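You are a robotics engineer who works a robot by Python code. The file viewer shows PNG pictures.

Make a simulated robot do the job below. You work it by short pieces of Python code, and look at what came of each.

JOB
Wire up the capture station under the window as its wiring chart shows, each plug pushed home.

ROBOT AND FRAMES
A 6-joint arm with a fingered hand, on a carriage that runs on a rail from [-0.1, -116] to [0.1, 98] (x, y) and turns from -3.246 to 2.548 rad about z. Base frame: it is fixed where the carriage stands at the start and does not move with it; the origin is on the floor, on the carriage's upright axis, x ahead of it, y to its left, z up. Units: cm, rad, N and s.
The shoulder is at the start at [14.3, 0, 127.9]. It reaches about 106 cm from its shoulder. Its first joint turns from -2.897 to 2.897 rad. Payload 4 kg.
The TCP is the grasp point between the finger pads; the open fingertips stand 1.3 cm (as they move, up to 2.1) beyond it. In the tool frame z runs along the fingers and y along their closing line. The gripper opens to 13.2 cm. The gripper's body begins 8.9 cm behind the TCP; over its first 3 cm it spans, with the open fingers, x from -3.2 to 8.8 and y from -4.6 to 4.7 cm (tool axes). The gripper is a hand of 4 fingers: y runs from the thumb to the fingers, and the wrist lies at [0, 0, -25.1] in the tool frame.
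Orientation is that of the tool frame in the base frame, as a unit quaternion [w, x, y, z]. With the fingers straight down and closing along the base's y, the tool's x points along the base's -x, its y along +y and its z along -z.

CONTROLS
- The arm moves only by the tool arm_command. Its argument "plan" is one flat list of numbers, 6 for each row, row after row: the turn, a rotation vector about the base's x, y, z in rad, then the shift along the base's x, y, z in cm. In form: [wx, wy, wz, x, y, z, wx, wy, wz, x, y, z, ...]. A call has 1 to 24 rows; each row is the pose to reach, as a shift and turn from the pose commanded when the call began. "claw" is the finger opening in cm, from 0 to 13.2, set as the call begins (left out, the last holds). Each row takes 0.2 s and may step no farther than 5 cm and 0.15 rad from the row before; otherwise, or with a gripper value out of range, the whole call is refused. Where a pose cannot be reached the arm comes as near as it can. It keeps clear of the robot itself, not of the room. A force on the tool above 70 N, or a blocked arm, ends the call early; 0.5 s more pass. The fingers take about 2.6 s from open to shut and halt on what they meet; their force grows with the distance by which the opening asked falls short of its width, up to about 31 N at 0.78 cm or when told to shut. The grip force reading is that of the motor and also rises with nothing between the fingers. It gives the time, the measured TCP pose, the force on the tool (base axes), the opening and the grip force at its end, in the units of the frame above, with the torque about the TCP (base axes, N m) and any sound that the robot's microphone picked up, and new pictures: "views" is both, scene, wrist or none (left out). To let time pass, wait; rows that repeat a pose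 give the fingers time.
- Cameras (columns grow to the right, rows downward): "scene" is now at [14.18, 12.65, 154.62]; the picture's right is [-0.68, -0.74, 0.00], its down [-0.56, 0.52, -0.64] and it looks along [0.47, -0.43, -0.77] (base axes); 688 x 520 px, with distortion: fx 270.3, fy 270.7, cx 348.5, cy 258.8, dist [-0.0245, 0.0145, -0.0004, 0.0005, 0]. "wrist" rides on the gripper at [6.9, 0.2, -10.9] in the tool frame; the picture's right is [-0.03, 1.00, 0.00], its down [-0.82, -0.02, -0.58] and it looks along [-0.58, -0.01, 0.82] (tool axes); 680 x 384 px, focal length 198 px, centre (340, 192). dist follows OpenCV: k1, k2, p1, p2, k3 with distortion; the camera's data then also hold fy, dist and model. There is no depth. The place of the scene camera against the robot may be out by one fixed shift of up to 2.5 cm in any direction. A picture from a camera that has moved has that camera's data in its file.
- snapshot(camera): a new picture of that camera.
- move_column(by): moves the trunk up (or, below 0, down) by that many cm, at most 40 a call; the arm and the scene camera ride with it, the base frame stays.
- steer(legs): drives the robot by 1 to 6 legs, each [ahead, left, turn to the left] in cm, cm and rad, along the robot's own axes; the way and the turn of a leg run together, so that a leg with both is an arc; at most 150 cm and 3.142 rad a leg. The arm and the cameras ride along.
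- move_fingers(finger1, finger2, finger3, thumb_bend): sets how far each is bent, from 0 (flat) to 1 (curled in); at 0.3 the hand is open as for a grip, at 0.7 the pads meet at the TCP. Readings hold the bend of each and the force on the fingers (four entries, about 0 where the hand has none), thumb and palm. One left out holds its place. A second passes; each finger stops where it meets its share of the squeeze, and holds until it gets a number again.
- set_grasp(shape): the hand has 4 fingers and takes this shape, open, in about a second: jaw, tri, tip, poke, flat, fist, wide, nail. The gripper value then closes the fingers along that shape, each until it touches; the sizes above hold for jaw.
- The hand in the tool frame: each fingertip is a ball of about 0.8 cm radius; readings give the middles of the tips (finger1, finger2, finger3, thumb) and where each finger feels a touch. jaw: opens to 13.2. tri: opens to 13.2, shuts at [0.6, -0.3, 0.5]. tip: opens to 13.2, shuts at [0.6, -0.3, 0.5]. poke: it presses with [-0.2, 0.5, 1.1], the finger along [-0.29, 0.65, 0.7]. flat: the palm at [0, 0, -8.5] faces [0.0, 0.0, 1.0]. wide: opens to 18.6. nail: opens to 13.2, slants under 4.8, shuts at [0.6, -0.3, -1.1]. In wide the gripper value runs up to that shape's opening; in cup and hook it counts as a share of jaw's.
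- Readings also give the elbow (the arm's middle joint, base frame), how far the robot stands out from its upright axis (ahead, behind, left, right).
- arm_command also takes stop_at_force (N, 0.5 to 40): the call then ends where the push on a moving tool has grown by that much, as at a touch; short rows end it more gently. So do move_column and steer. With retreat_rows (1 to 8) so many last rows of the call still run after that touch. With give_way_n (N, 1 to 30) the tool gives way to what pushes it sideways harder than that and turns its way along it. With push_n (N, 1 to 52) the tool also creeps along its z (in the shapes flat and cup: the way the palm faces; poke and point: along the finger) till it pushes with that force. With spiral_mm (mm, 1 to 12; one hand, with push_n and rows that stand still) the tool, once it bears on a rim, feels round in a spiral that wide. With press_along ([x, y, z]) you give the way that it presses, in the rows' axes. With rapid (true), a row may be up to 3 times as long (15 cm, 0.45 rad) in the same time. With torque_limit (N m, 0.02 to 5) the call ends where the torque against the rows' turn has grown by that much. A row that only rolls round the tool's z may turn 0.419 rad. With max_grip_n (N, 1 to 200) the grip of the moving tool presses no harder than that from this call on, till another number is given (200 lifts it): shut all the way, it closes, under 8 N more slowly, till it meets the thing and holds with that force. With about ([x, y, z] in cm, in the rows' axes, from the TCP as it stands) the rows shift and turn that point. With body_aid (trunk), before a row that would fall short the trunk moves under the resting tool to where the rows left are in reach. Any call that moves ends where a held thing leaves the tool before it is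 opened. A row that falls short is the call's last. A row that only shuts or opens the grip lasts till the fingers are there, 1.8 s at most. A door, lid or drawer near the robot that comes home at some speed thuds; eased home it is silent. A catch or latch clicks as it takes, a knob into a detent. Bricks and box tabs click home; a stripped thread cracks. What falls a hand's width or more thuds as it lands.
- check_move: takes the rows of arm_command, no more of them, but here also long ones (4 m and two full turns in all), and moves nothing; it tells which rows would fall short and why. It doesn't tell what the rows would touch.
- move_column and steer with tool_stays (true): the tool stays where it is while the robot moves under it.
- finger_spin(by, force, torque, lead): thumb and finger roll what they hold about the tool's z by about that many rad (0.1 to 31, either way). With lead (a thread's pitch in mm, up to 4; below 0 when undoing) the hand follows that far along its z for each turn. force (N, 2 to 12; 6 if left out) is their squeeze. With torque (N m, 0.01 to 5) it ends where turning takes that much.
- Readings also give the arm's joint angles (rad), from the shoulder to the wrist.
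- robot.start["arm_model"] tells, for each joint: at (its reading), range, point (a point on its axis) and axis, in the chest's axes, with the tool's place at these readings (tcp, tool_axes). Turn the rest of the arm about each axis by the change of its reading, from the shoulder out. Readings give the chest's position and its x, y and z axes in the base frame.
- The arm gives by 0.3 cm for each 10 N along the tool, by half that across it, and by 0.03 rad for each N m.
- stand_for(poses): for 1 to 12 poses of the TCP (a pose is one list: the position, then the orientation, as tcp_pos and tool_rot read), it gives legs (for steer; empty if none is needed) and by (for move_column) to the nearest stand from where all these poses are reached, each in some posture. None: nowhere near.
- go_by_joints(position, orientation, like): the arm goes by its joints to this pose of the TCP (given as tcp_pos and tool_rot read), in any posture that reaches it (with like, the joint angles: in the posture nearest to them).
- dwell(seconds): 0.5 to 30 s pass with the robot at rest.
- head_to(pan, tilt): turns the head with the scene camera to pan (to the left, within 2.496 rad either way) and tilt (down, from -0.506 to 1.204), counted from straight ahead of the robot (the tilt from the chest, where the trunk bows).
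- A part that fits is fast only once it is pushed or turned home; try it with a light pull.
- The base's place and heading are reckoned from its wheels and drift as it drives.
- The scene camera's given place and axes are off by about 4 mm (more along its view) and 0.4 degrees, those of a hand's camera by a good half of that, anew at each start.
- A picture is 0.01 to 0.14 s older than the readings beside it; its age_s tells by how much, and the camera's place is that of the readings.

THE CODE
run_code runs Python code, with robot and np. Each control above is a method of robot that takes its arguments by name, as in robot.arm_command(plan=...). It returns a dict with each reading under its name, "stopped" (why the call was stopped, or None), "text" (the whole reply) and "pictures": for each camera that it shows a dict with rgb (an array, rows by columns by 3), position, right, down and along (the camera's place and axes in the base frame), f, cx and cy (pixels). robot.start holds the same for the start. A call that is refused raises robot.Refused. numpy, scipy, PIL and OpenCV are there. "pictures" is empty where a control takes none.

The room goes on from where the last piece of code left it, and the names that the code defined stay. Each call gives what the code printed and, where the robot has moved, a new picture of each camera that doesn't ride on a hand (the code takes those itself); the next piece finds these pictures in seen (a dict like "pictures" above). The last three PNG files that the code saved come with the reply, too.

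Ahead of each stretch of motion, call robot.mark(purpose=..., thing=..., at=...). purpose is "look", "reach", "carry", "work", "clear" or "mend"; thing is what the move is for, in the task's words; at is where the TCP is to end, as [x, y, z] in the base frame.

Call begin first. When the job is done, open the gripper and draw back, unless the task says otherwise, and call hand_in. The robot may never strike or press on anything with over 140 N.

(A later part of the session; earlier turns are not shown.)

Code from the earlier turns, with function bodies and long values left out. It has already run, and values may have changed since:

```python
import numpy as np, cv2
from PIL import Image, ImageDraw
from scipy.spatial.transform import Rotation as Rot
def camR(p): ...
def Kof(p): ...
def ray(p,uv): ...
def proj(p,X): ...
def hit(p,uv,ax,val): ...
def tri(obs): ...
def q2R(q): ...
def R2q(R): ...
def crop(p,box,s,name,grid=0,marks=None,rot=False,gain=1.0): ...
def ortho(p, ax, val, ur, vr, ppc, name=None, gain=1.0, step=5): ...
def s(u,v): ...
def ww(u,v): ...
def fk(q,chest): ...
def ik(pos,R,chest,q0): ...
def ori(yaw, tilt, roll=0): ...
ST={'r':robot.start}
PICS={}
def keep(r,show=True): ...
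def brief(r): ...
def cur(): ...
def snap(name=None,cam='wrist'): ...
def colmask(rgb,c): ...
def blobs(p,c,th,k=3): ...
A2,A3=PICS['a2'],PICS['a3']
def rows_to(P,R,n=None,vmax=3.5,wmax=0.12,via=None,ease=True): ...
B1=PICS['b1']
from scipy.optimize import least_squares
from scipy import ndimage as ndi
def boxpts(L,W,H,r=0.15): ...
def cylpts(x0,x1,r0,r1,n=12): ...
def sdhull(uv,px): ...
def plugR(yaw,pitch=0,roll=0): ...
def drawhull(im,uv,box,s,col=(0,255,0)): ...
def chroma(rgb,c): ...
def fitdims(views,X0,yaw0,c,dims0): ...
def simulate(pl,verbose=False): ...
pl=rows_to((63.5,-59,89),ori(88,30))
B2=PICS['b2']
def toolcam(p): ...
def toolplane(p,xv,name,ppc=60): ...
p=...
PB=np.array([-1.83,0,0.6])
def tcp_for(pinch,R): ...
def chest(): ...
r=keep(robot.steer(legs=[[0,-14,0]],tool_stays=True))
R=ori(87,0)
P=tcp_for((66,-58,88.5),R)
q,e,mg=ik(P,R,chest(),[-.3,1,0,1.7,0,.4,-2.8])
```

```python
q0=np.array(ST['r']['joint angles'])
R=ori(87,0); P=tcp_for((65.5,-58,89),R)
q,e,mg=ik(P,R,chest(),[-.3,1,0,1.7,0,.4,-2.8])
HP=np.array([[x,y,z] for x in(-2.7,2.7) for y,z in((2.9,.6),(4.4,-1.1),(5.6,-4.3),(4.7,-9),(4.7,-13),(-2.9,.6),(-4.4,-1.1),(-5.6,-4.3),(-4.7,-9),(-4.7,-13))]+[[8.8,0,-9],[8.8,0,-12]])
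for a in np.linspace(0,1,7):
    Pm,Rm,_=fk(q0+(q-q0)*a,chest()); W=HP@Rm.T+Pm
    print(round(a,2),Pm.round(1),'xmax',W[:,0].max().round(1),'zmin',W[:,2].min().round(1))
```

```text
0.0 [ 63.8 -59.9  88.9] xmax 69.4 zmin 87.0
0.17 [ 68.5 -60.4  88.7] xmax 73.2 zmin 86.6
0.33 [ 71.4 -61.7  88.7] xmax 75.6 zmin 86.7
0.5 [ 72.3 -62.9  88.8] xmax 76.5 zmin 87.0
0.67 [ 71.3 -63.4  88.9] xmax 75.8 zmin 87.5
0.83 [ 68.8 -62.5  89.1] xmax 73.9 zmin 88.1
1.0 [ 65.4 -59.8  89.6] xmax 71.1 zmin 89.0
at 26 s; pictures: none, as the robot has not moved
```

```python
R=ori(87,0); P=tcp_for((56,-58,96),R)
q,e,mg=ik(P,R,chest(),[-.3,1,0,1.7,0,.4,-2.8]); print(q.round(2),mg)
xm=0
for a in np.linspace(0,1,9):
    Pm,Rm,_=fk(q0+(q-q0)*a,chest()); W=HP@Rm.T+Pm; xm=max(xm,W[:,0].max())
    print(round(a,2),Pm.round(1),'xmax',W[:,0].max().round(1),'zmin',W[:,2].min().round(1))
assert xm<72.8
robot.mark(purpose='reach',thing='red power cable plug',at=P.round(1).tolist())
r=keep(robot.go_by_joints(position=P.tolist(),orientation=R2q(R),like=[float(v) for v in q]))
r=keep(robot.move_column(by=-31,tool_stays=True)); print(r['chest position'],r['fingertips'])
p=snap('b3'); crop(p,(0,0,680,384),2,'w2.png',rot=True); T=toolcam(p); print(T['position'].round(2))
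```

```text
[-0.44  0.74  0.    2.11 -0.    0.29 -2.65] 0.35200176076589695
0.0 [ 63.8 -59.9  88.9] xmax 69.4 zmin 87.0
0.12 [ 66.1 -59.7  89.8] xmax 71.1 zmin 87.7
0.25 [ 67.5 -60.   90.7] xmax 72.0 zmin 88.6
0.38 [ 67.8 -60.6  91.7] xmax 72.2 zmin 89.6
0.5 [ 67.2 -61.3  92.6] xmax 71.5 zmin 90.8
0.62 [ 65.5 -61.8  93.5] xmax 70.0 zmin 92.0
0.75 [ 63.  -61.8  94.4] xmax 67.8 zmin 93.2
0.88 [ 59.7 -61.2  95.4] xmax 65.0 zmin 94.5
1.0 [ 55.9 -59.8  96.6] xmax 61.6 zmin 96.0
t 28.7 stop None tcp [55.85, -59.76, 96.56] F [0.0, 0.6, 0.4] T [0.02, 0.0, 0.04] w 2.41 gf 0.1 q [-0.428, 0.737, 0.0, 2.117, 0.003, 0.288, -2.653]
t 33.8 stop None tcp [55.95, -59.73, 96.66] F [0.5, -0.6, -0.2] T [0.01, -0.02, 0.02] w 2.41 gf 0.2 q [-0.658, -0.143, 0.0, 2.314, 0.002, 0.97, -2.421]
[31.4, -79.1, 97.27] [[1.81, 2.1, 0.62], [-1.88, 2.08, 0.64], [-1.85, -2.1, 0.64], [1.8, -2.2, 0.61]]
[  6.85   0.35 -10.9 ]
at 34 s; pictures: scene, w2.png
```

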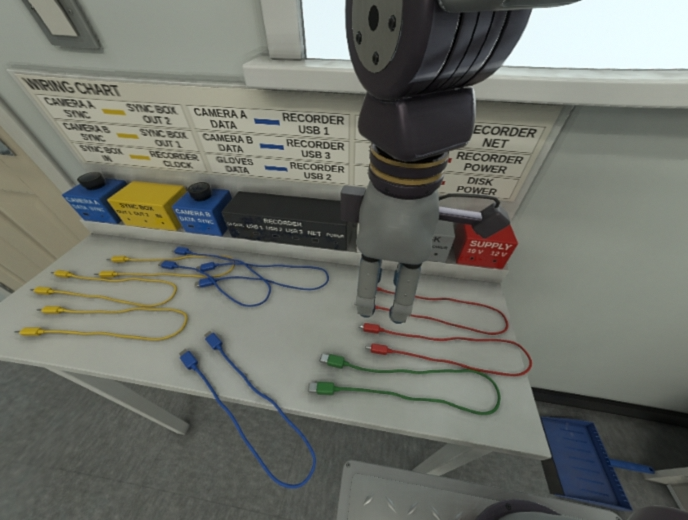

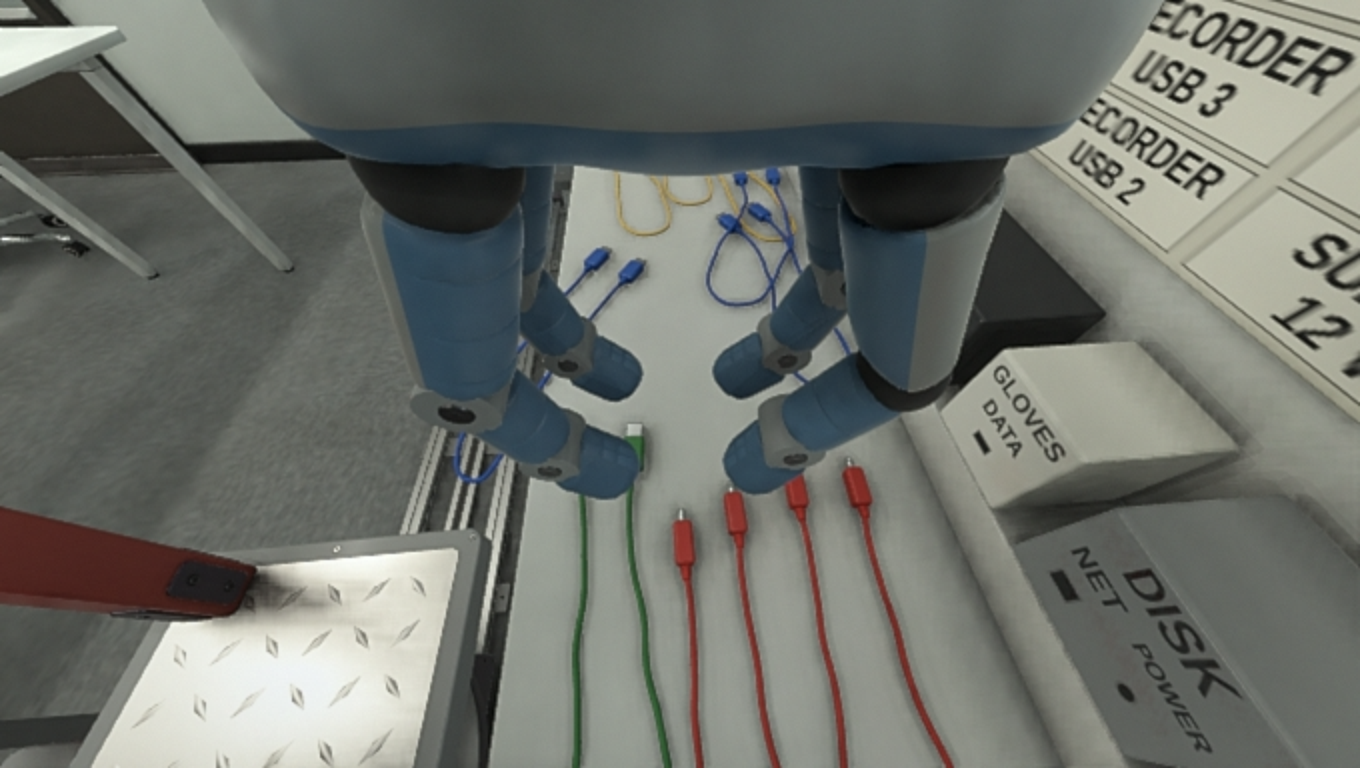

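```python
print(ST['r']['text'])
S2=snap('s4','scene'); B3=PICS['b3']
crop(S2,(0,60,560,215),2.5,'s2.png')
lib5='''
def silfit(views,X0,ang0,c,dims,free=('x','y','yaw'),dil=0.6,occl=None,prior=None,tail=2.0,boot=(.8,.36,.24),ex=4,show=None,s=10):
    names=['x','y','z','yaw','pitch','roll','L','W','H','dil']
    v0=np.r_[X0,ang0,dims,dil].astype(float); idx=[names.index(n) for n in free]
    def parts(v):
        R=plugR(*v[3:6]); L=v[6]
        o=[R.apply(boxpts(*v[6:9]))+v[:3], R.apply(cylpts(-L/2,-L/2-boot[0],boot[1],boot[2]))+v[:3]]
        if tail: o.append(R.apply(cylpts(-L/2-boot[0],-L/2-boot[0]-tail,.17,.17))+v[:3])
        return o
    v=v0.copy()
    for it,(soft,e) in enumerate(((1.5,ex+5),(.5,ex))):
        data=[]
        for k,p in enumerate(views):
            uv=proj(p,np.r_[parts(v)[0],parts(v)[1]]); lo=np.maximum(np.floor(uv.min(0)-e).astype(int),0); hi=np.minimum(np.ceil(uv.max(0)+e).astype(int),p['rgb'].shape[1::-1])
            U,V=np.meshgrid(np.arange(lo[0],hi[0]),np.arange(lo[1],hi[1])); px=np.c_[U.ravel(),V.ravel()]
            rgb=p['rgb'][V,U]; ch_=(chroma(rgb,c)/(rgb.astype(float).max(-1)+15)).ravel()
            sd=sdhull(uv,px); ok=sd<e
            if occl is not None and occl[k] is not None: ok&=~occl[k][V,U].ravel()
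            hi_=np.percentile(ch_[ok],88); lo_=np.percentile(ch_[ok],15)
            m=np.clip((ch_-lo_)/(hi_-lo_),0,1); m=np.clip((m-.15)/.7,0,1)
            data.append((p,px[ok],m[ok],(lo[0],lo[1],hi[0],hi[1])))
        def f(x):
            w=v.copy(); w[idx]=x; out=[]
            for p,px,m,_ in data:
                sd=np.min([sdhull(proj(p,Q),px) for Q in parts(w)],0)-w[9]
                out.append(1/(1+np.exp(np.clip(sd/soft,-30,30)))-m)
            if prior:
                out.append([(w[names.index(n)]-v0[names.index(n)])/sg for n,sg in prior.items()])
            return np.concatenate(out)
        sc=np.array([.1,.1,.1,2,2,2,.1,.1,.1,.3])[idx]
        sol=least_squares(f,v[idx],x_scale=sc,loss='soft_l1',f_scale=.3); v[idx]=sol.x
    if show:
        ims=[]
        for p,px,m,box in data:
            box=(max(box[0]-8,0),max(box[1]-8,0),box[2]+8,box[3]+8)
            im=crop(p,box,s,None,gain=1.3)
            for Q in parts(v): drawhull(im,proj(p,Q),box,s)
            ims.append(im)
        Wd=sum(i.width for i in ims); Hh=max(i.height for i in ims); o=Image.new('RGB',(Wd,Hh)); x=0
        for i in ims: o.paste(i,(x,0)); x+=i.width
        o.save(show)
    return v,sol.cost
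'''
open('lib5.py','w').write(lib5); exec(lib5)
for X0 in ([59.9,-58.8,80.6],[64.3,-57.5,80.6],[68.6,-57.7,80.6]):
    v,c=silfit([B1,B2,A3],X0,[90,0,0],'r',[2.5,1.2,1.2],free=('x','y','z','yaw','L','W','H'),show='c1.png'); print(v.round(2),round(c,1))
    for p_ in(B1,B2,B3):
        v,c=silfit([p_],[X0[0],X0[1],80.6],[90,0,0],'r',[2.5,1.2,1.2],free=('x','y','yaw','dil')); print('    ',v.round(2),round(c,1))
```

```text
time_s: 33.8
tcp_pos: [55.95, -59.73, 96.66]
tool_rot: [0.001, -0.688, 0.726, 0.001]
ft_force: [0.5, -0.6, -0.2]
ft_torque: [0.01, -0.02, 0.02]
gripper_width: 2.41
gripper_force: 0.2
shape: tip
bend: [0.62, 0.62, 0.62, 0.62]
finger forces: [0.0, 0.1, 0.0, 0.0, 0.0, 0.0]
fingertips: [[1.81, 2.1, 0.62], [-1.88, 2.08, 0.64], [-1.85, -2.1, 0.64], [1.8, -2.2, 0.61]]
joint angles: [-0.658, -0.143, 0.0, 2.314, 0.002, 0.97, -2.421]
elbow: [29.94, -80.28, 139.94]
trunk travel left (down, up): [-28.4, 34.4]
robot x, y, heading: [-0.12, -79.3, 0.011]
stands out: [62.3, 30.0, 200.6, 59.7]
chest position: [31.4, -79.1, 97.27]
chest axes: [[1.0, 0.0094, 0.0], [-0.0094, 1.0, 0.0], [0.0, 0.0, 1.0]]
head pan, tilt: [0.148, 0.798]
[ 59.88 -59.01  80.94  89.96   0.     0.     2.51   1.07   1.15   0.6 ] 14.9
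     [ 60.06 -58.82  80.6   89.55   0.     0.     2.5    1.2    1.2    0.31] 8.1
     [ 5.981e+01 -5.870e+01  8.060e+01  8.988e+01  0.000e+00  0.000e+00
  2.500e+00  1.200e+00  1.200e+00  5.000e-02] 4.3
     [ 59.64 -58.62  80.6   88.83   0.     0.     2.5    1.2    1.2    0.23] 1.9
[ 64.27 -57.69  80.98  87.79   0.     0.     2.48   1.06   1.06   0.6 ] 9.3
     [ 64.57 -57.47  80.6   87.19   0.     0.     2.5    1.2    1.2    0.09] 4.6
     [ 64.31 -57.36  80.6   88.07   0.     0.     2.5    1.2    1.2    0.13] 3.2
     [ 64.11 -57.84  80.6   87.66   0.     0.     2.5    1.2    1.2   -0.31] 5.6
[ 68.47 -57.92  81.03  86.22   0.     0.     2.48   1.06   0.98   0.6 ] 9.2
     [ 68.91 -57.7   80.6   85.75   0.     0.     2.5    1.2    1.2   -0.  ] 3.9
     [ 6.864e+01 -5.755e+01  8.060e+01  8.628e+01  0.000e+00  0.000e+00
  2.500e+00  1.200e+00  1.200e+00  6.000e-02] 4.1
     [ 68.43 -57.49  80.6   85.88   0.     0.     2.5    1.2    1.2    0.11] 2.1
at 34 s; pictures: s2.png, c1.png
```

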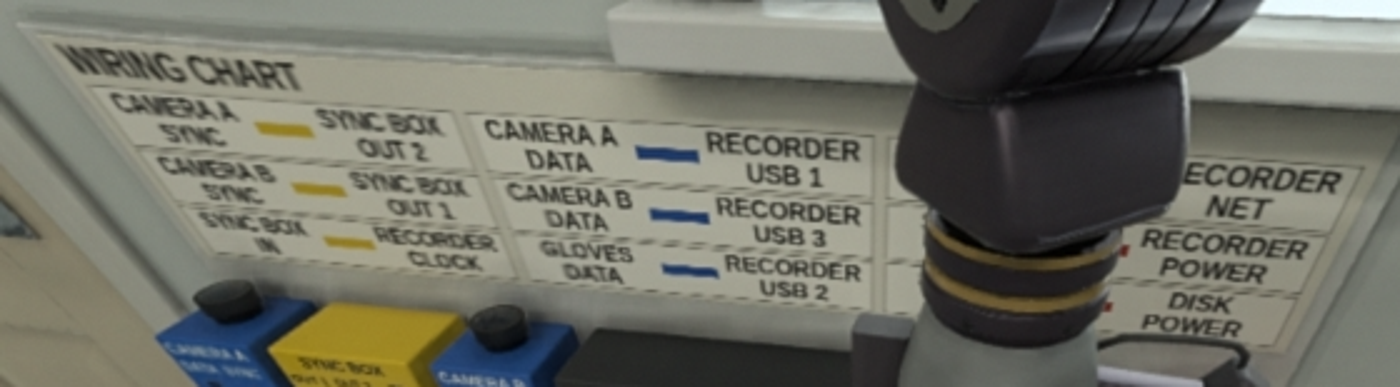

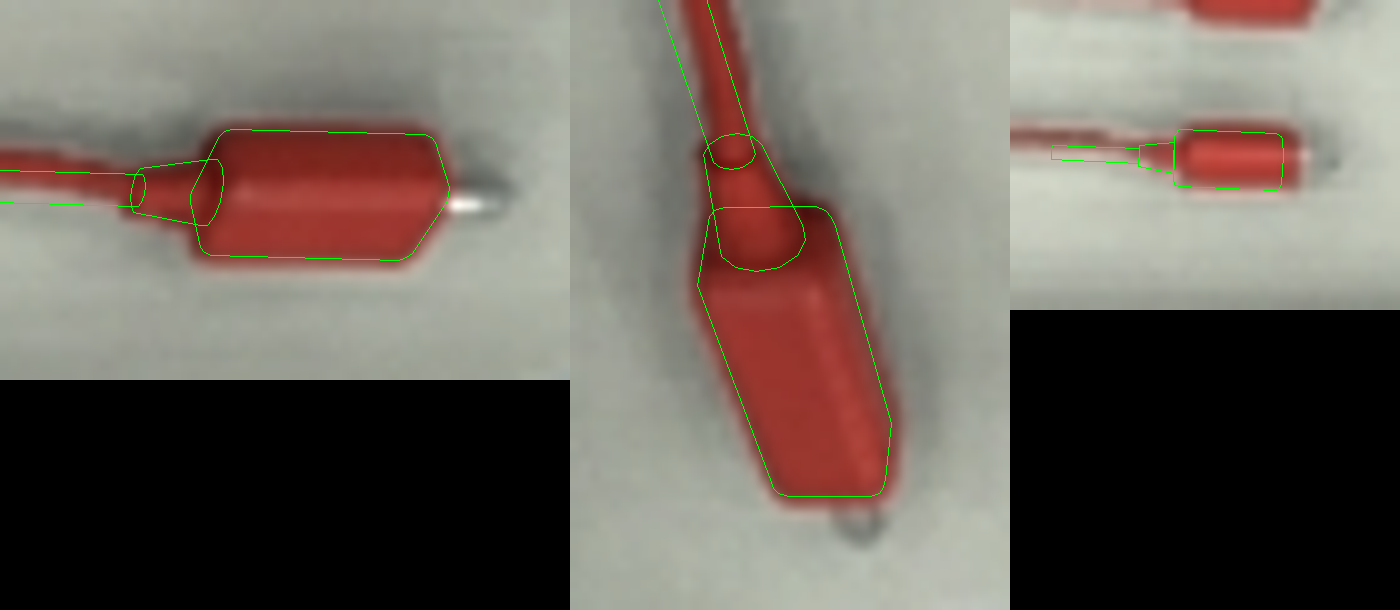

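```python
print('riser',hit(B2,(140,5),2,80.3).round(1),hit(B2,(255,155),2,80.3).round(1),'top',hit(B2,(152,86),0,74.3).round(1))
lib6='''
from scipy.spatial.transform import Slerp
CMD={'P':None,'R':None}
def cmd():
    if CMD['P'] is None: CMD['P'],CMD['R']=cur()
    return CMD['P'].copy(),CMD['R']
def pinch():
    P,R=cmd(); return P+R.apply(PB)
def yawof(R):
    d=R.apply([-1,0,0]); return np.degrees(np.arctan2(d[1],d[0]))
def plan_path(wps,v=3.5,w=0.13,smooth=True,minrows=1,ease=True):
    # wps: list of (pinch position, Rotation); gives rows from the commanded pose
    P0,Rc=cmd(); pts=[P0+Rc.apply(PB)]+[np.array(a,float) for a,_ in wps]; Rs=[Rc]+[b for _,b in wps]
    rv=[np.zeros(3)]+[(b*Rc.inv()).as_rotvec() for b in Rs[1:]]
    Z=np.c_[np.array(pts),np.array(rv)]
    if smooth:
        for _ in range(3):
            if len(Z)>2:
                N=[Z[0]]
                for i in range(len(Z)-1):
                    if i>0: N.append(.75*Z[i]+.25*Z[i+1])
                    if i<len(Z)-2: N.append(.25*Z[i]+.75*Z[i+1])
                Z=np.array(N+[Z[-1]])
    d=np.maximum(np.linalg.norm(np.diff(Z[:,:3],axis=0),axis=1)/v,np.linalg.norm(np.diff(Z[:,3:],axis=0),axis=1)/w)+1e-9
    s=np.r_[0,np.cumsum(d)]; n=int(max(minrows,np.ceil(s[-1]+(1 if ease and s[-1]>1 else 0))))
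    if ease and n>=3:
        st=np.ones(n); st[0]=st[-1]=.5; t=np.cumsum(st)/st.sum()*s[-1]
    else: t=np.arange(1,n+1)/n*s[-1]
    rows=[]
    for ti in t:
        z=np.array([np.interp(ti,s,Z[:,k]) for k in range(6)]); R=Rot.from_rotvec(z[3:])*Rc
        rows+=[float(x) for x in np.r_[z[3:],z[:3]-R.apply(PB)-P0]]
    return rows
def run(pl,show=True,**kw):
    P0,Rc=cmd()
    r=keep(robot.arm_command(plan=pl,**kw),show)
    if r['stopped'] or 'push_n' in kw or 'give_way_n' in kw: CMD['P']=None
    else:
        row=np.array(pl[-6:]); CMD['P']=P0+row[3:]; CMD['R']=Rot.from_rotvec(row[:3])*Rc
        if np.linalg.norm(CMD['P']-cur()[0])>0.6: print('!! off command',(cur()[0]-CMD['P']).round(2))
    return r
def go(wps,v=3.5,w=0.13,check=True,minrows=1,ease=True,**kw):
    pl=plan_path(wps,v,w,minrows=minrows,ease=ease)
    assert len(pl)<=144,len(pl)//6
    if check:
        t=robot.check_move(plan=pl)['text']
        if not t.startswith('every row'): print(t); raise RuntimeError('not in reach')
    return run(pl,**kw)
def mark(purpose,thing,pin=None,R=None):
    if R is None: R=cmd()[1]
    at=cmd()[0] if pin is None else tcp_for(pin,R)
    robot.mark(purpose=purpose,thing=thing,at=[round(float(x),1) for x in at])
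def hd(yaw): return np.array([np.cos(np.radians(yaw)),np.sin(np.radians(yaw)),0])
def wview(p,name='w.png',box=(190,90,490,290),s=4,gain=1.3): return crop(p,box,s,name,rot=True,gain=gain)
'''
open('lib6.py','w').write(lib6); exec(lib6)
CMD['P'],CMD['R']=P.copy(),R
yaw=86; C=np.array([68.5,-57.6,80.9]); G=C-0.3*hd(yaw); R=ori(yaw,0)
H=np.array([G[0]-0.3,G[1],84.0])
mark('reach','red power cable plug',H,R)
r=go([((66.5,G[1],89.5),R),(H,R)],claw=2.2); print(r['fingertips'])
p=snap('c1'); wview(p); print(toolcam(p)['position'].round(2))
```

```text
riser [ 74.4 -65.3  80.3] [ 74.3 -50.7  80.3] top [ 74.3 -63.1  84.1]
t 35.5 stop None tcp [67.82, -59.9, 84.42] F [0.0, -0.1, 0.2] T [-0.01, -0.02, 0.0] w 2.07 gf 0.0 q [-0.475, 0.272, 0.0, 2.217, 0.005, 0.651, -2.592]
    {"joints allow a turn about the tool's z of": [5.585, -0.349]}
[[1.77, 1.9, 0.5], [-1.82, 1.87, 0.47], [-1.86, -1.96, 0.58], [1.8, -1.92, 0.48]]
[  6.94   0.19 -10.88]
at 36 s; pictures: scene, w.png
```

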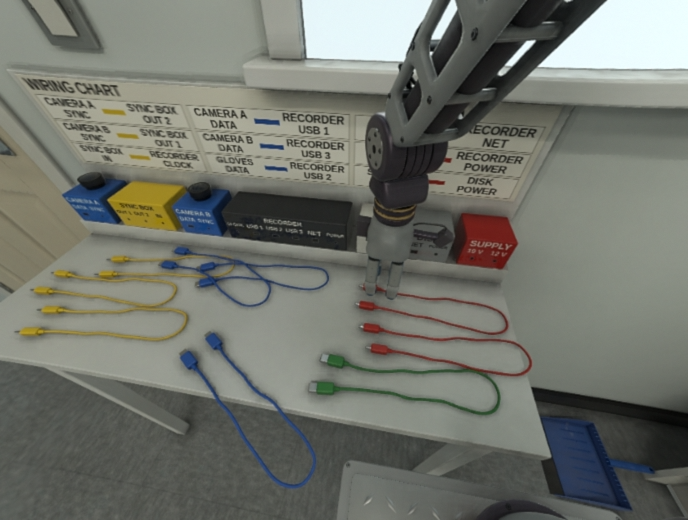

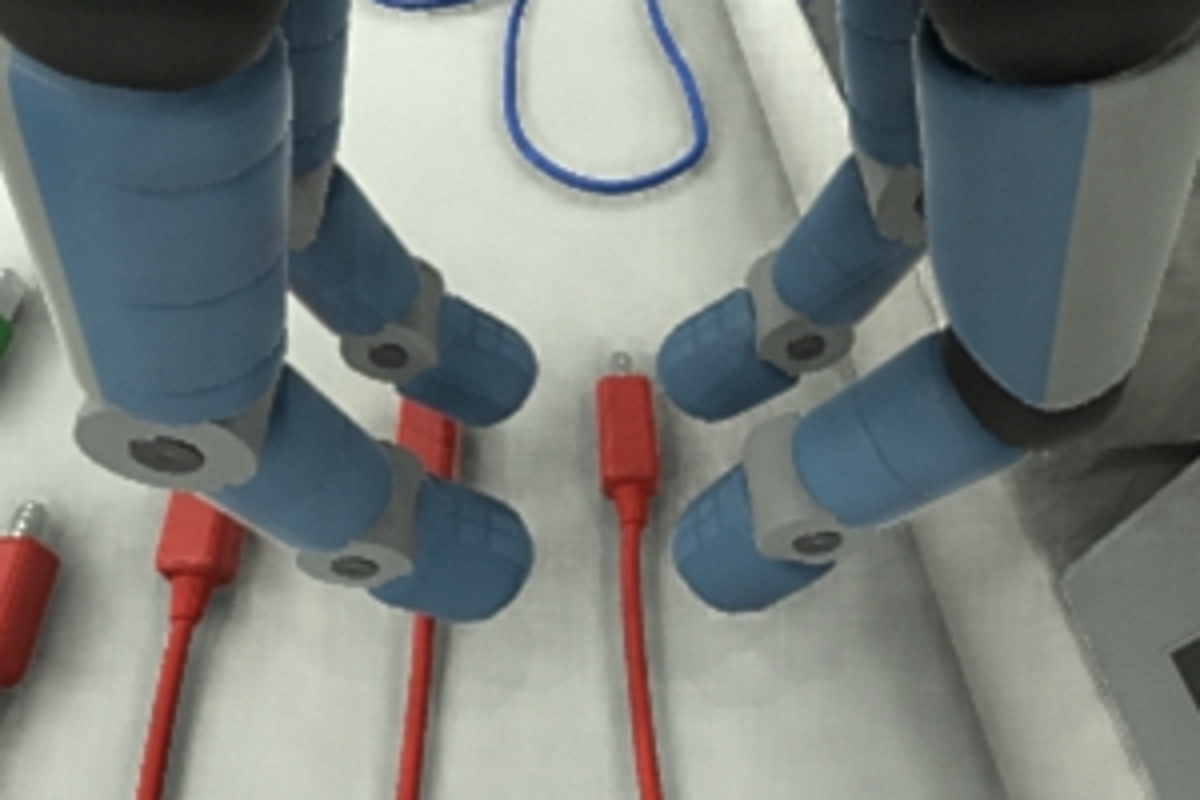

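```python
DIM={'r':[2.5,1.2,1.2]}
p=PICS['c1']
v,c=silfit([p],[68.5,-57.6,80.9],[86,0,0],'r',DIM['r'],free=('x','y','yaw','dil'),tail=0.5,show='c1.png'); print(v.round(2),c)
print('cmd',cmd()[0].round(2),'cam-derived tcp',(np.array(p['position'])-p['R'].apply([6.92,.2,-10.92])).round(2))
yaw=v[3]; R=ori(yaw,0); G=v[:3]-0.3*hd(yaw)
mark('reach','red power cable plug',(G[0],G[1],81.1),R)
r=go([((G[0],G[1],82.6),R),((G[0],G[1],80.7),R)],v=0.5,stop_at_force=3,ease=False); print(r['text'])
p=snap('c2'); wview(p)
```

```text
[ 6.857e+01 -5.794e+01  8.090e+01  8.652e+01  0.000e+00  0.000e+00
  2.500e+00  1.200e+00  1.200e+00  7.000e-02] 3.0010010703591763
cmd [ 68.05 -59.72  84.6 ] cam-derived tcp [ 67.83 -59.92  84.38]
t 37.7 stop stopped in row 7: the force on the tool changed by as much as was asked; the commanded pose now lies on the row's line, as far along as the tool got tcp [68.43, -60.14, 81.59] F [-1.5, -0.2, 1.3] T [-0.03, 0.02, -0.01] w 2.09 gf 0.1 q [-0.464, 0.335, 0.0, 2.229, 0.005, 0.576, -2.609]
    {'touch': [[2.03, 1.82, 1.44], None, None, None], "joints allow a turn about the tool's z of": [5.585, -0.349], 'stopped in row 7': "the force on the tool changed by as much as was asked; the commanded pose now lies on the row's line, as far along as the tool got"}
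time_s: 37.7
tcp_pos: [68.43, -60.14, 81.59]
tool_rot: [0.002, -0.684, 0.729, 0.001]
ft_force: [-1.5, -0.2, 1.3]
ft_torque: [-0.03, 0.02, -0.01]
gripper_width: 2.09
gripper_force: 0.1
shape: tip
bend: [0.63, 0.63, 0.63, 0.64]
finger forces: [0.6, 0.0, 0.0, 0.1, 0.1, 0.0]
fingertips: [[1.77, 1.9, 0.5], [-1.8, 1.88, 0.58], [-1.86, -1.96, 0.58], [1.8, -1.92, 0.48]]
touch: [[2.03, 1.82, 1.44], -, -, -]
joint angles: [-0.464, 0.335, 0.0, 2.229, 0.005, 0.576, -2.609]
elbow: [46.91, -70.84, 135.93]
joints allow a turn about the tool's z of: [5.585, -0.349]
trunk travel left (down, up): [-28.7, 34.2]
robot x, y, heading: [-0.12, -79.3, 0.011]
stands out: [74.9, 30.0, 200.6, 59.7]
chest position: [31.4, -79.1, 97.27]
chest axes: [[1.0, 0.0094, 0.0], [-0.0094, 1.0, 0.0], [0.0, 0.0, 1.0]]
head pan, tilt: [0.148, 0.798]
stopped in row 7: the force on the tool changed by as much as was asked; the commanded pose now lies on the row's line, as far along as the tool got
at 38 s; pictures: scene, c1.png, w.png
```

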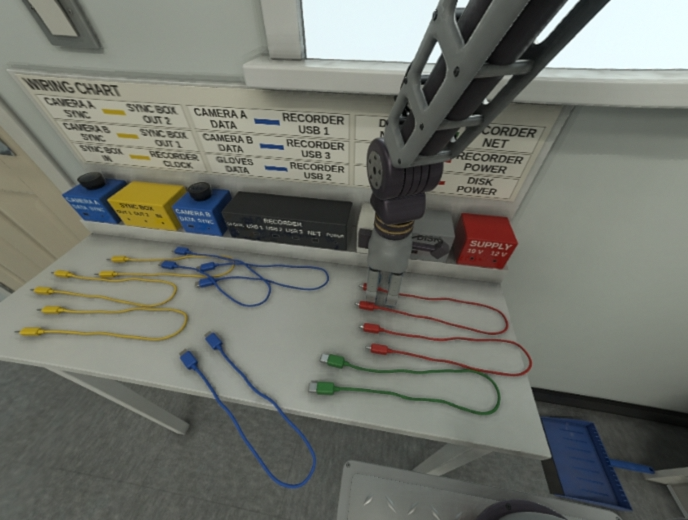

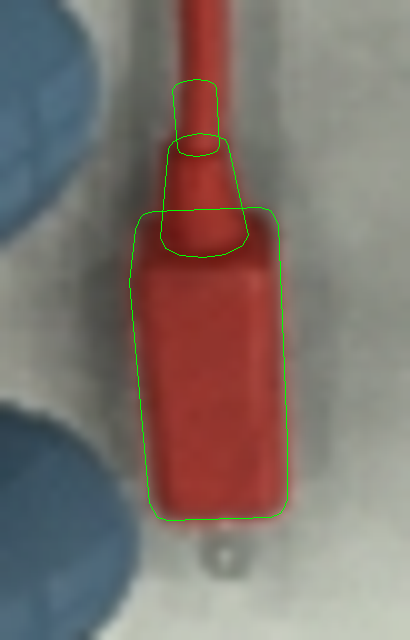

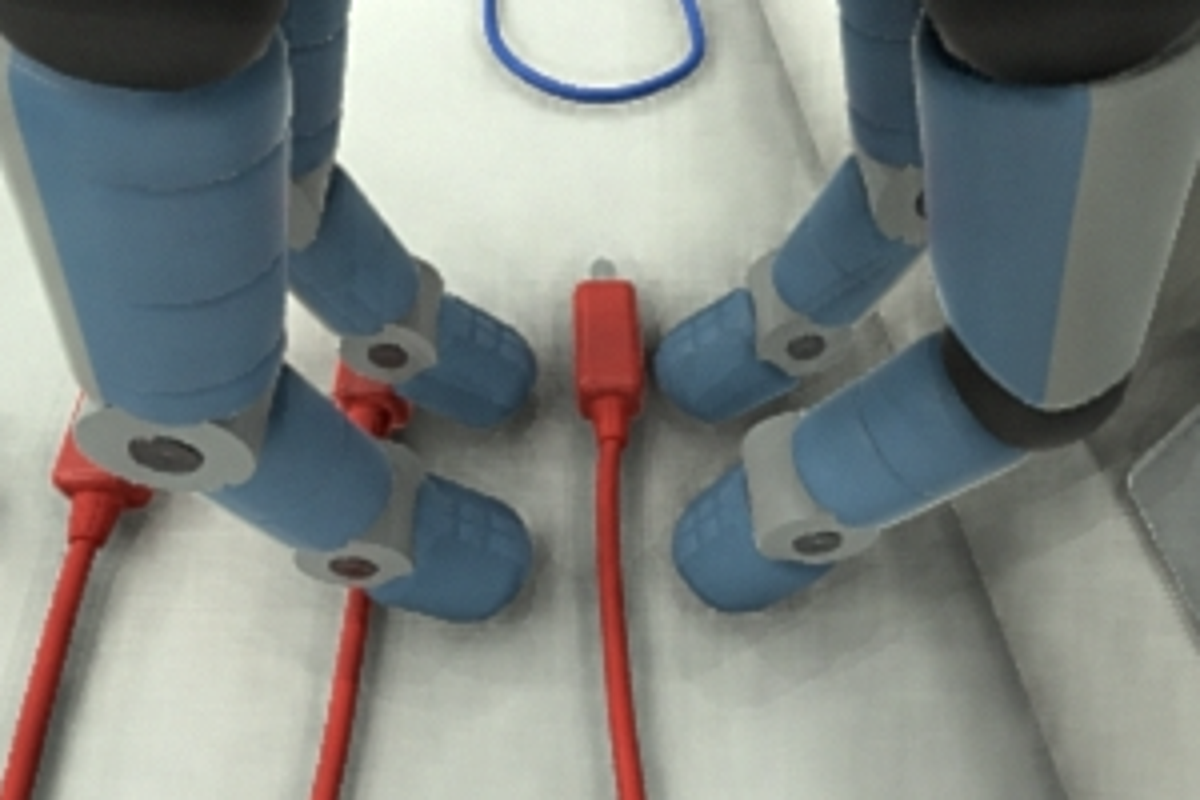

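```python
ZT=80.2
p=PICS['c2']
v,c=silfit([p],[68.5,-57.9,80.8],[86,0,0],'r',DIM['r'],free=('x','y','yaw','dil'),tail=0.5); print(v.round(2),c)
def intool(p,X): return p['R'].inv().apply(np.array(X)-np.array(p['position']))+CAMT
CAMT=np.array([6.92,.2,-10.92])
print('plug centre in tool',intool(p,v[:3]).round(2))
mark('reach','red power cable plug')
r=run([0,0,0,0,0,0.03],claw=0); print(r['text'])
p=snap('c3'); wview(p)
```

```text
[ 6.864e+01 -5.804e+01  8.080e+01  8.670e+01  0.000e+00  0.000e+00
  2.500e+00  1.200e+00  1.200e+00  4.000e-02] 4.5085817273692355
plug centre in tool [-2.12 -0.19  0.65]
t 39.1 stop None tcp [68.31, -60.07, 81.59] F [-0.2, -0.2, -0.5] T [0.01, 0.0, -0.01] w 0.02 gf 31.0 q [-0.464, 0.332, 0.0, 2.229, 0.005, 0.578, -2.609]
    {'touch': [None, [-1.9, 0.48, 0.53], [-1.82, -0.76, 0.45], None], "joints allow a turn about the tool's z of": [5.585, -0.349]}
time_s: 39.1
tcp_pos: [68.31, -60.07, 81.59]
tool_rot: [0.002, -0.684, 0.729, 0.001]
ft_force: [-0.2, -0.2, -0.5]
ft_torque: [0.01, 0.0, -0.01]
gripper_width: 0.02
gripper_force: 31.0
shape: tip
bend: [0.72, 0.69, 0.67, 0.72]
finger forces: [0.0, 26.3, 26.9, 0.0, 0.1, 0.0]
fingertips: [[1.83, 0.31, 0.41], [-1.83, 0.92, 0.53], [-1.88, -1.32, 0.54], [1.78, -0.4, 0.37]]
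touch: [-, [-1.9, 0.48, 0.53], [-1.82, -0.76, 0.45], -]
joint angles: [-0.464, 0.332, 0.0, 2.229, 0.005, 0.578, -2.609]
elbow: [46.8, -71.09, 135.87]
joints allow a turn about the tool's z of: [5.585, -0.349]
trunk travel left (down, up): [-28.7, 34.2]
robot x, y, heading: [-0.12, -79.3, 0.011]
stands out: [74.9, 30.0, 200.6, 59.7]
chest position: [31.4, -79.1, 97.27]
chest axes: [[1.0, 0.0094, 0.0], [-0.0094, 1.0, 0.0], [0.0, 0.0, 1.0]]
head pan, tilt: [0.148, 0.798]
at 39 s; pictures: scene, w.png
```

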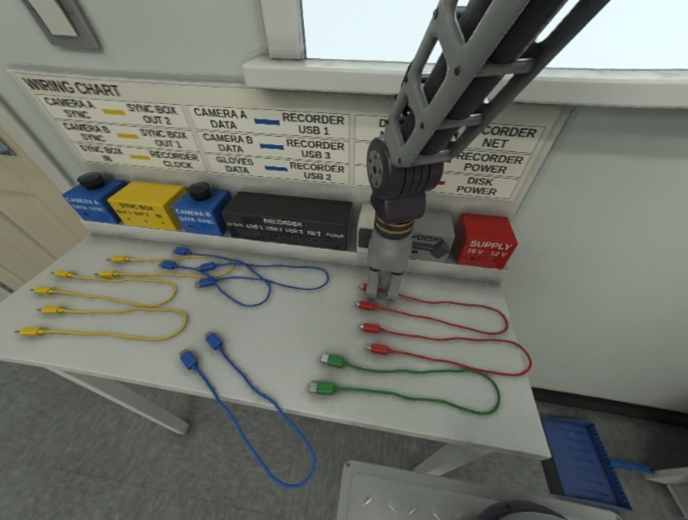

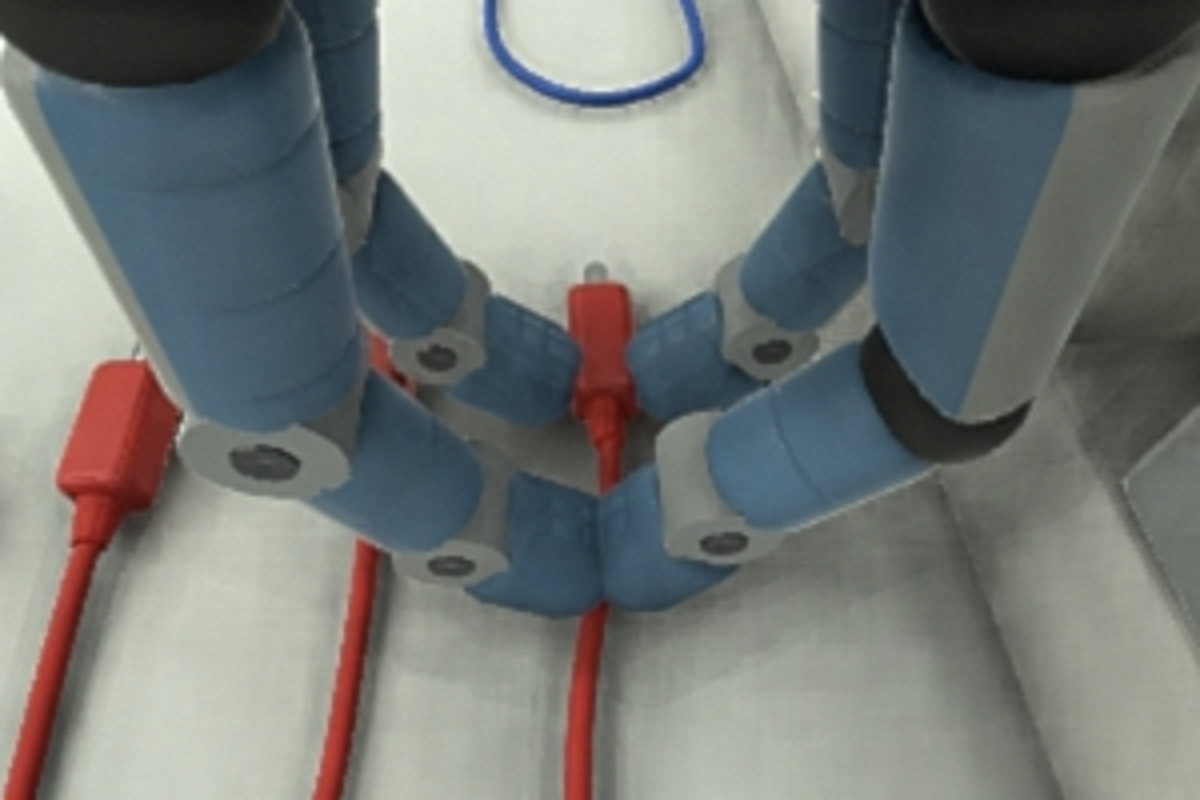

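```python
SOCK={'12V':-80.1,'19V':-76.05,'dpow':-69.4,'dnet':-65.3,'gl':-57.5,'rpow':-50.1,'rnet':-46.1,'usb3':-42.05,'usb2':-38.0,'usb1':-33.95,'clock':-29.9}
XF=74.3; ZS=86.2
mark('carry','red power cable plug to DISK POWER',(66,-63,86.5),ori(35,0))
r=go([((68.0,-58.4,85.5),ori(84,0)),((65.5,-60,87.2),ori(65,0)),((65,-63,87),ori(35,0))],v=2.0,w=0.1); print(r['finger forces'],r['fingertips'],r.get('touch'))
p=snap('c4'); wview(p)
crop(snap('s5','scene'),(280,200,600,440),4,'s2.png')
```

```text
t 41.9 stop None tcp [63.63, -64.13, 87.62] F [0.8, 0.0, 0.3] T [0.0, 0.0, -0.02] w 0.02 gf 31.5 q [-0.428, 0.105, 0.0, 2.339, 0.005, 0.703, -1.751]
    {'touch': [None, [-1.92, 0.55, 0.49], [-1.82, -0.83, 0.49], None], "joints allow a turn about the tool's z of": [4.712, -1.222]}
[0.1, 29.5, 30.0, 0.0, 0.0, 0.1] [[1.75, 0.36, 0.44], [-1.83, 0.92, 0.53], [-1.88, -1.32, 0.54], [1.78, -0.4, 0.37]] [None, [-1.92, 0.55, 0.49], [-1.82, -0.83, 0.49], None]
at 42 s; pictures: scene, w.png, s2.png
```

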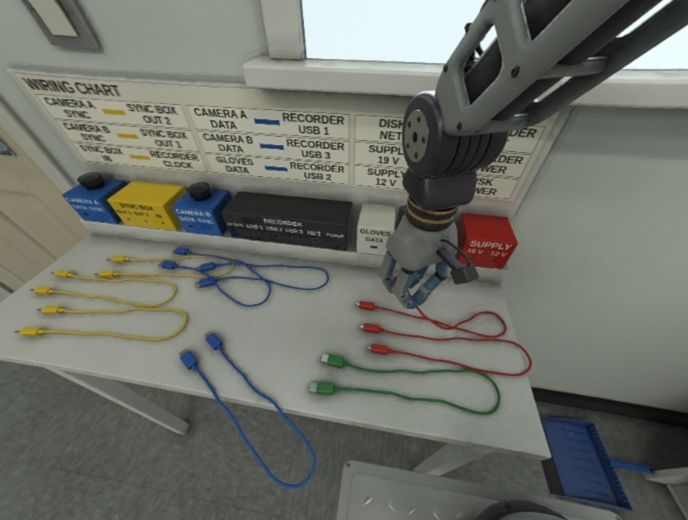

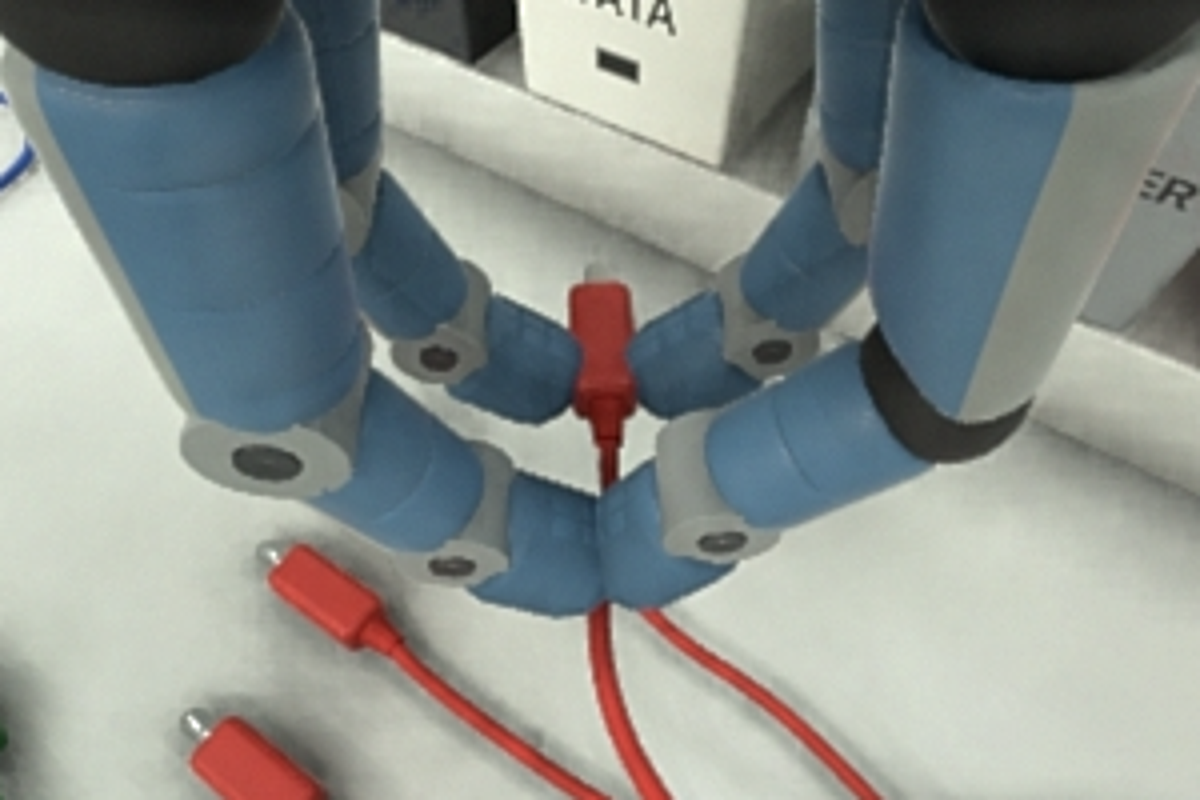

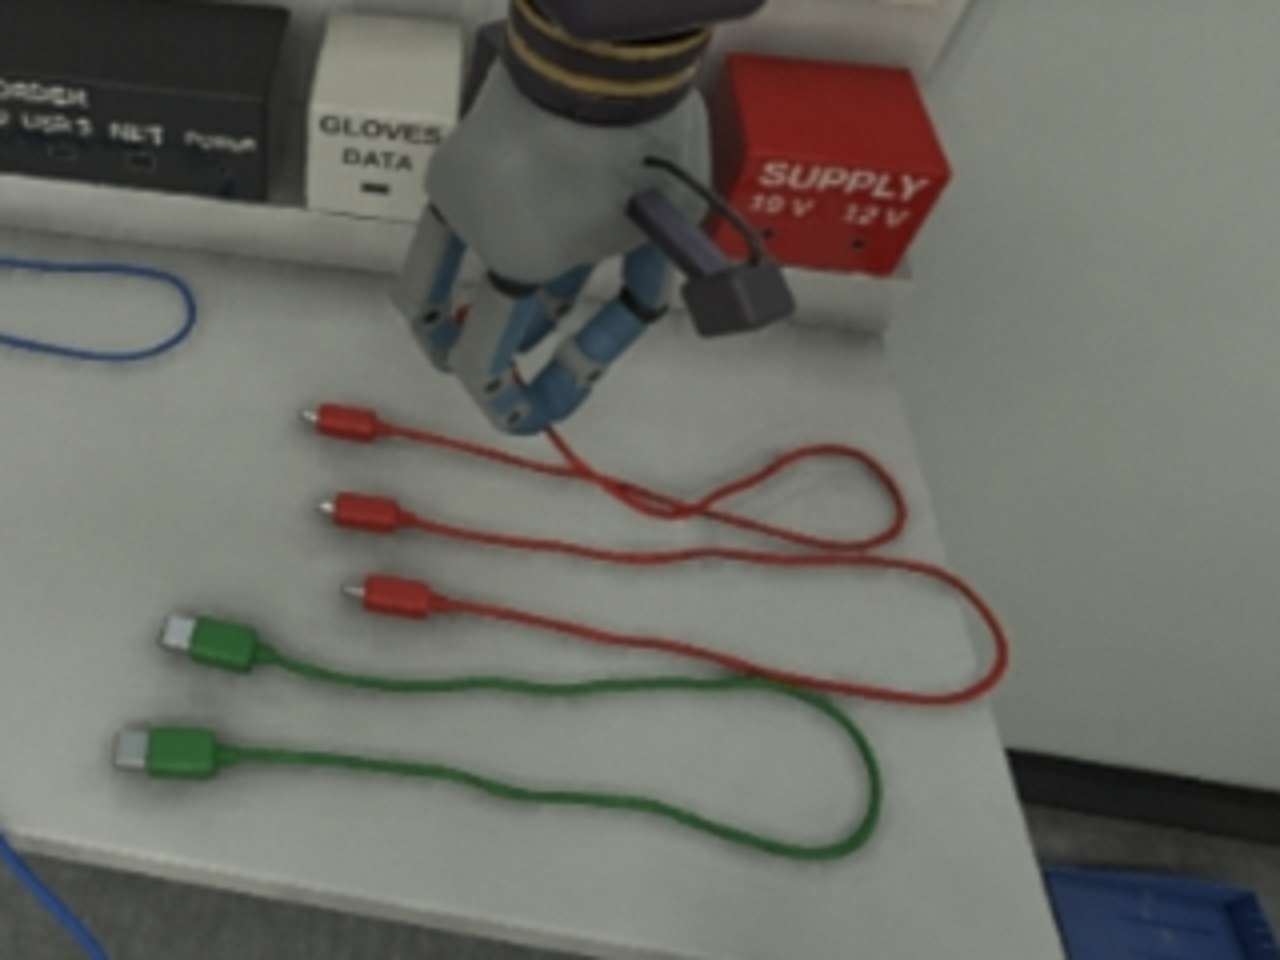

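```python
R=ori(0,0); T_=(70.5,SOCK['dpow']+0.1,ZS+0.1)
mark('carry','red power cable plug to DISK POWER',T_,R)
r=go([((66.5,-68,86.6),ori(5,0)),(T_,R)],v=2.0,w=0.1)
p=snap('c5'); wview(p); crop(p,(305,165,375,260),12,'c1.png',grid=10,gain=1.3)
print('cmd',cmd()[0].round(2),'cam-derived tcp',(np.array(p['position'])-p['R'].apply(CAMT)).round(2))
```

```text
t 44.0 stop None tcp [68.71, -69.45, 86.65] F [0.1, 0.3, -0.1] T [0.03, 0.0, -0.01] w 0.02 gf 31.3 q [-0.248, 0.18, 0.0, 2.264, -0.003, 0.705, -1.311]
    {'touch': [None, [-1.94, 0.5, 0.54], [-1.84, -0.81, 0.48], None], "joints allow a turn about the tool's z of": [4.189, -1.571]}
cmd [ 68.67 -69.3   86.9 ] cam-derived tcp [ 68.54 -69.41  86.76]
at 44 s; pictures: scene, w.png, c1.png
```

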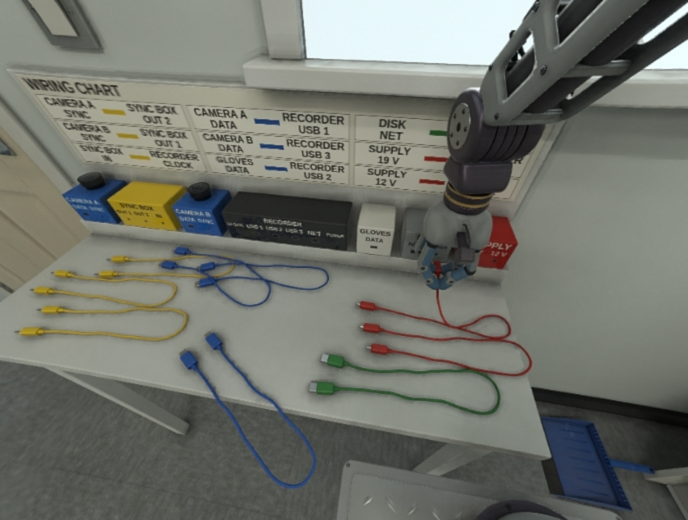

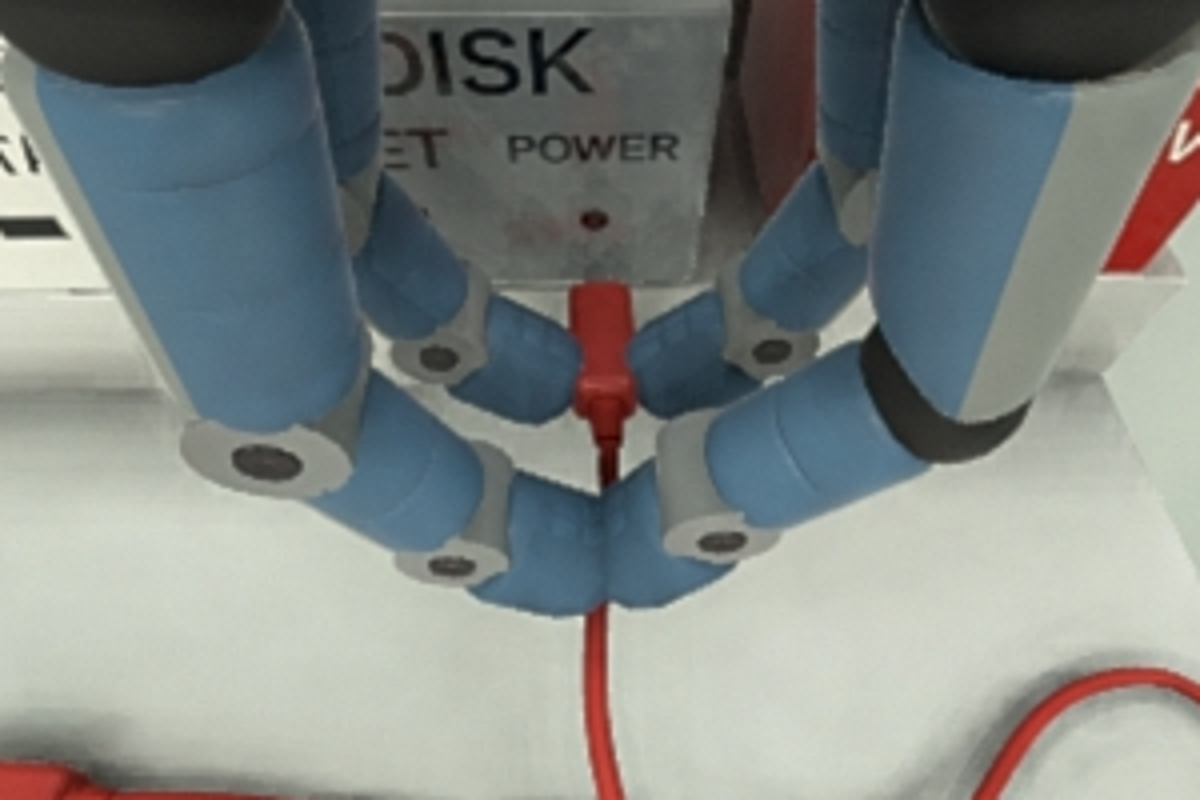

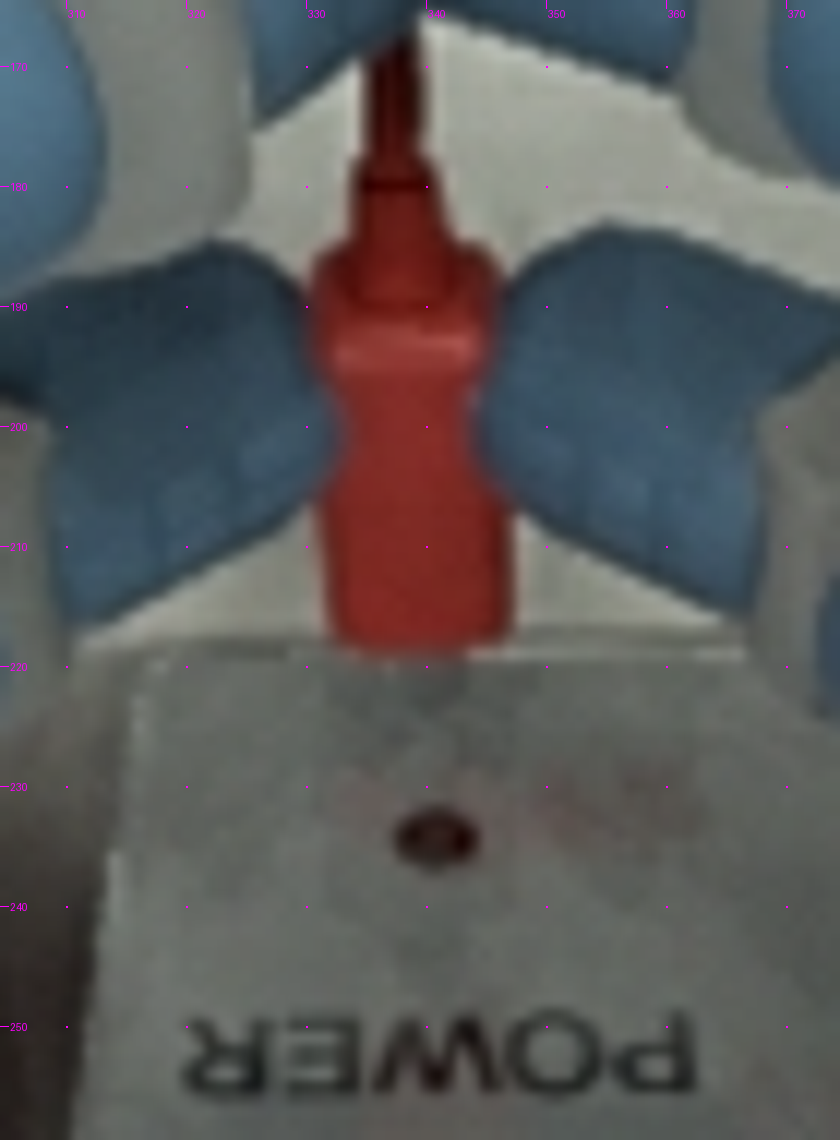

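```python
lib7='''
def fingermask(p):
    a=p['rgb'].astype(float); R,G,B=a[...,0],a[...,1],a[...,2]
    m=((B-R)/(B+10)>0.15)&((B-G)/(B+10)<0.30)&(B>G*1.03)
    return ndi.binary_dilation(ndi.binary_opening(m,np.ones((3,3))),iterations=2)
def held(p,c,zt=0.65,x0=-2.1,show='c1.png',free=('x','y','yaw','dil'),pitch=0,occ=None):
    # plug pose in the base frame of this picture, its height in the tool fixed
    R=p['R']; X0=np.array(p['position'])+R.apply(np.array([x0,-0.1,zt])-CAMT)
    v,cost=silfit([p],X0,[yawof(R),pitch,0],c,DIM[c],free=free,occl=[fingermask(p) if occ is None else occ],tail=0.3,show=show,dil=0.1,boot=BOOT[c])
    return v,cost
BOOT={'r':(.8,.36,.24),'g':(.8,.4,.26),'b':(.8,.36,.24),'y':(.8,.36,.24)}
'''
open('lib7.py','w').write(lib7); exec(lib7)
np.set_printoptions(suppress=True,linewidth=150)
for n in('c3','c4','c5'):
    p=PICS[n]; v,c=held(p,'r'); print(n,v.round(2),round(c,1),'tool',intool(p,v[:3]).round(2),'relyaw',round(v[3]-yawof(p['R']),1))
S=hit(p,(340.8,234.3),0,XF); print('socket',S.round(2))
tip=v[:3]+plugR(*v[3:6]).apply([1.25+.9,0,0]); print('tip',tip.round(2),proj(p,tip))
X,e=tri([(B1,(330.0,182.8)),(p,(340.8,234.3))]); print(X.round(2),e)
# tip length from the side view
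pb=B1; v2,_=silfit([B1],[60,-58.8,80.8],[90,0,0],'r',DIM['r'],free=('x','y','yaw','dil')); print(v2.round(2),'tip end',hit(B1,(491.5,24),2,80.8).round(2))
```

```text
c3 [ 68.61 -58.01  81.    88.23   0.     0.     2.5    1.2    1.2   -0.01] 5.2 tool [-2.04 -0.08  0.65] relyaw 1.9
c4 [ 65.36 -62.9   87.07  36.43   0.     0.     2.5    1.2    1.2   -0.59] 3.2 tool [-2.19 -0.1   0.65] relyaw 1.3
c5 [ 70.75 -69.54  86.09   1.42   0.     0.     2.5    1.2    1.2   -0.45] 3.0 tool [-2.22 -0.13  0.65] relyaw 1.3
socket [ 74.3  -69.47  85.98]
tip [ 72.9  -69.48  86.09] [340.28253317 223.21208839]
[ 73.74 -69.43  86.51] [array([-0.3, -0. ]), array([0.4, 0.1])]
[ 59.96 -58.93  80.8   89.53   0.     0.     2.5    1.2    1.2    0.16] tip end [ 59.88 -56.64  80.8 ]
at 44 s; pictures: c1.png
```

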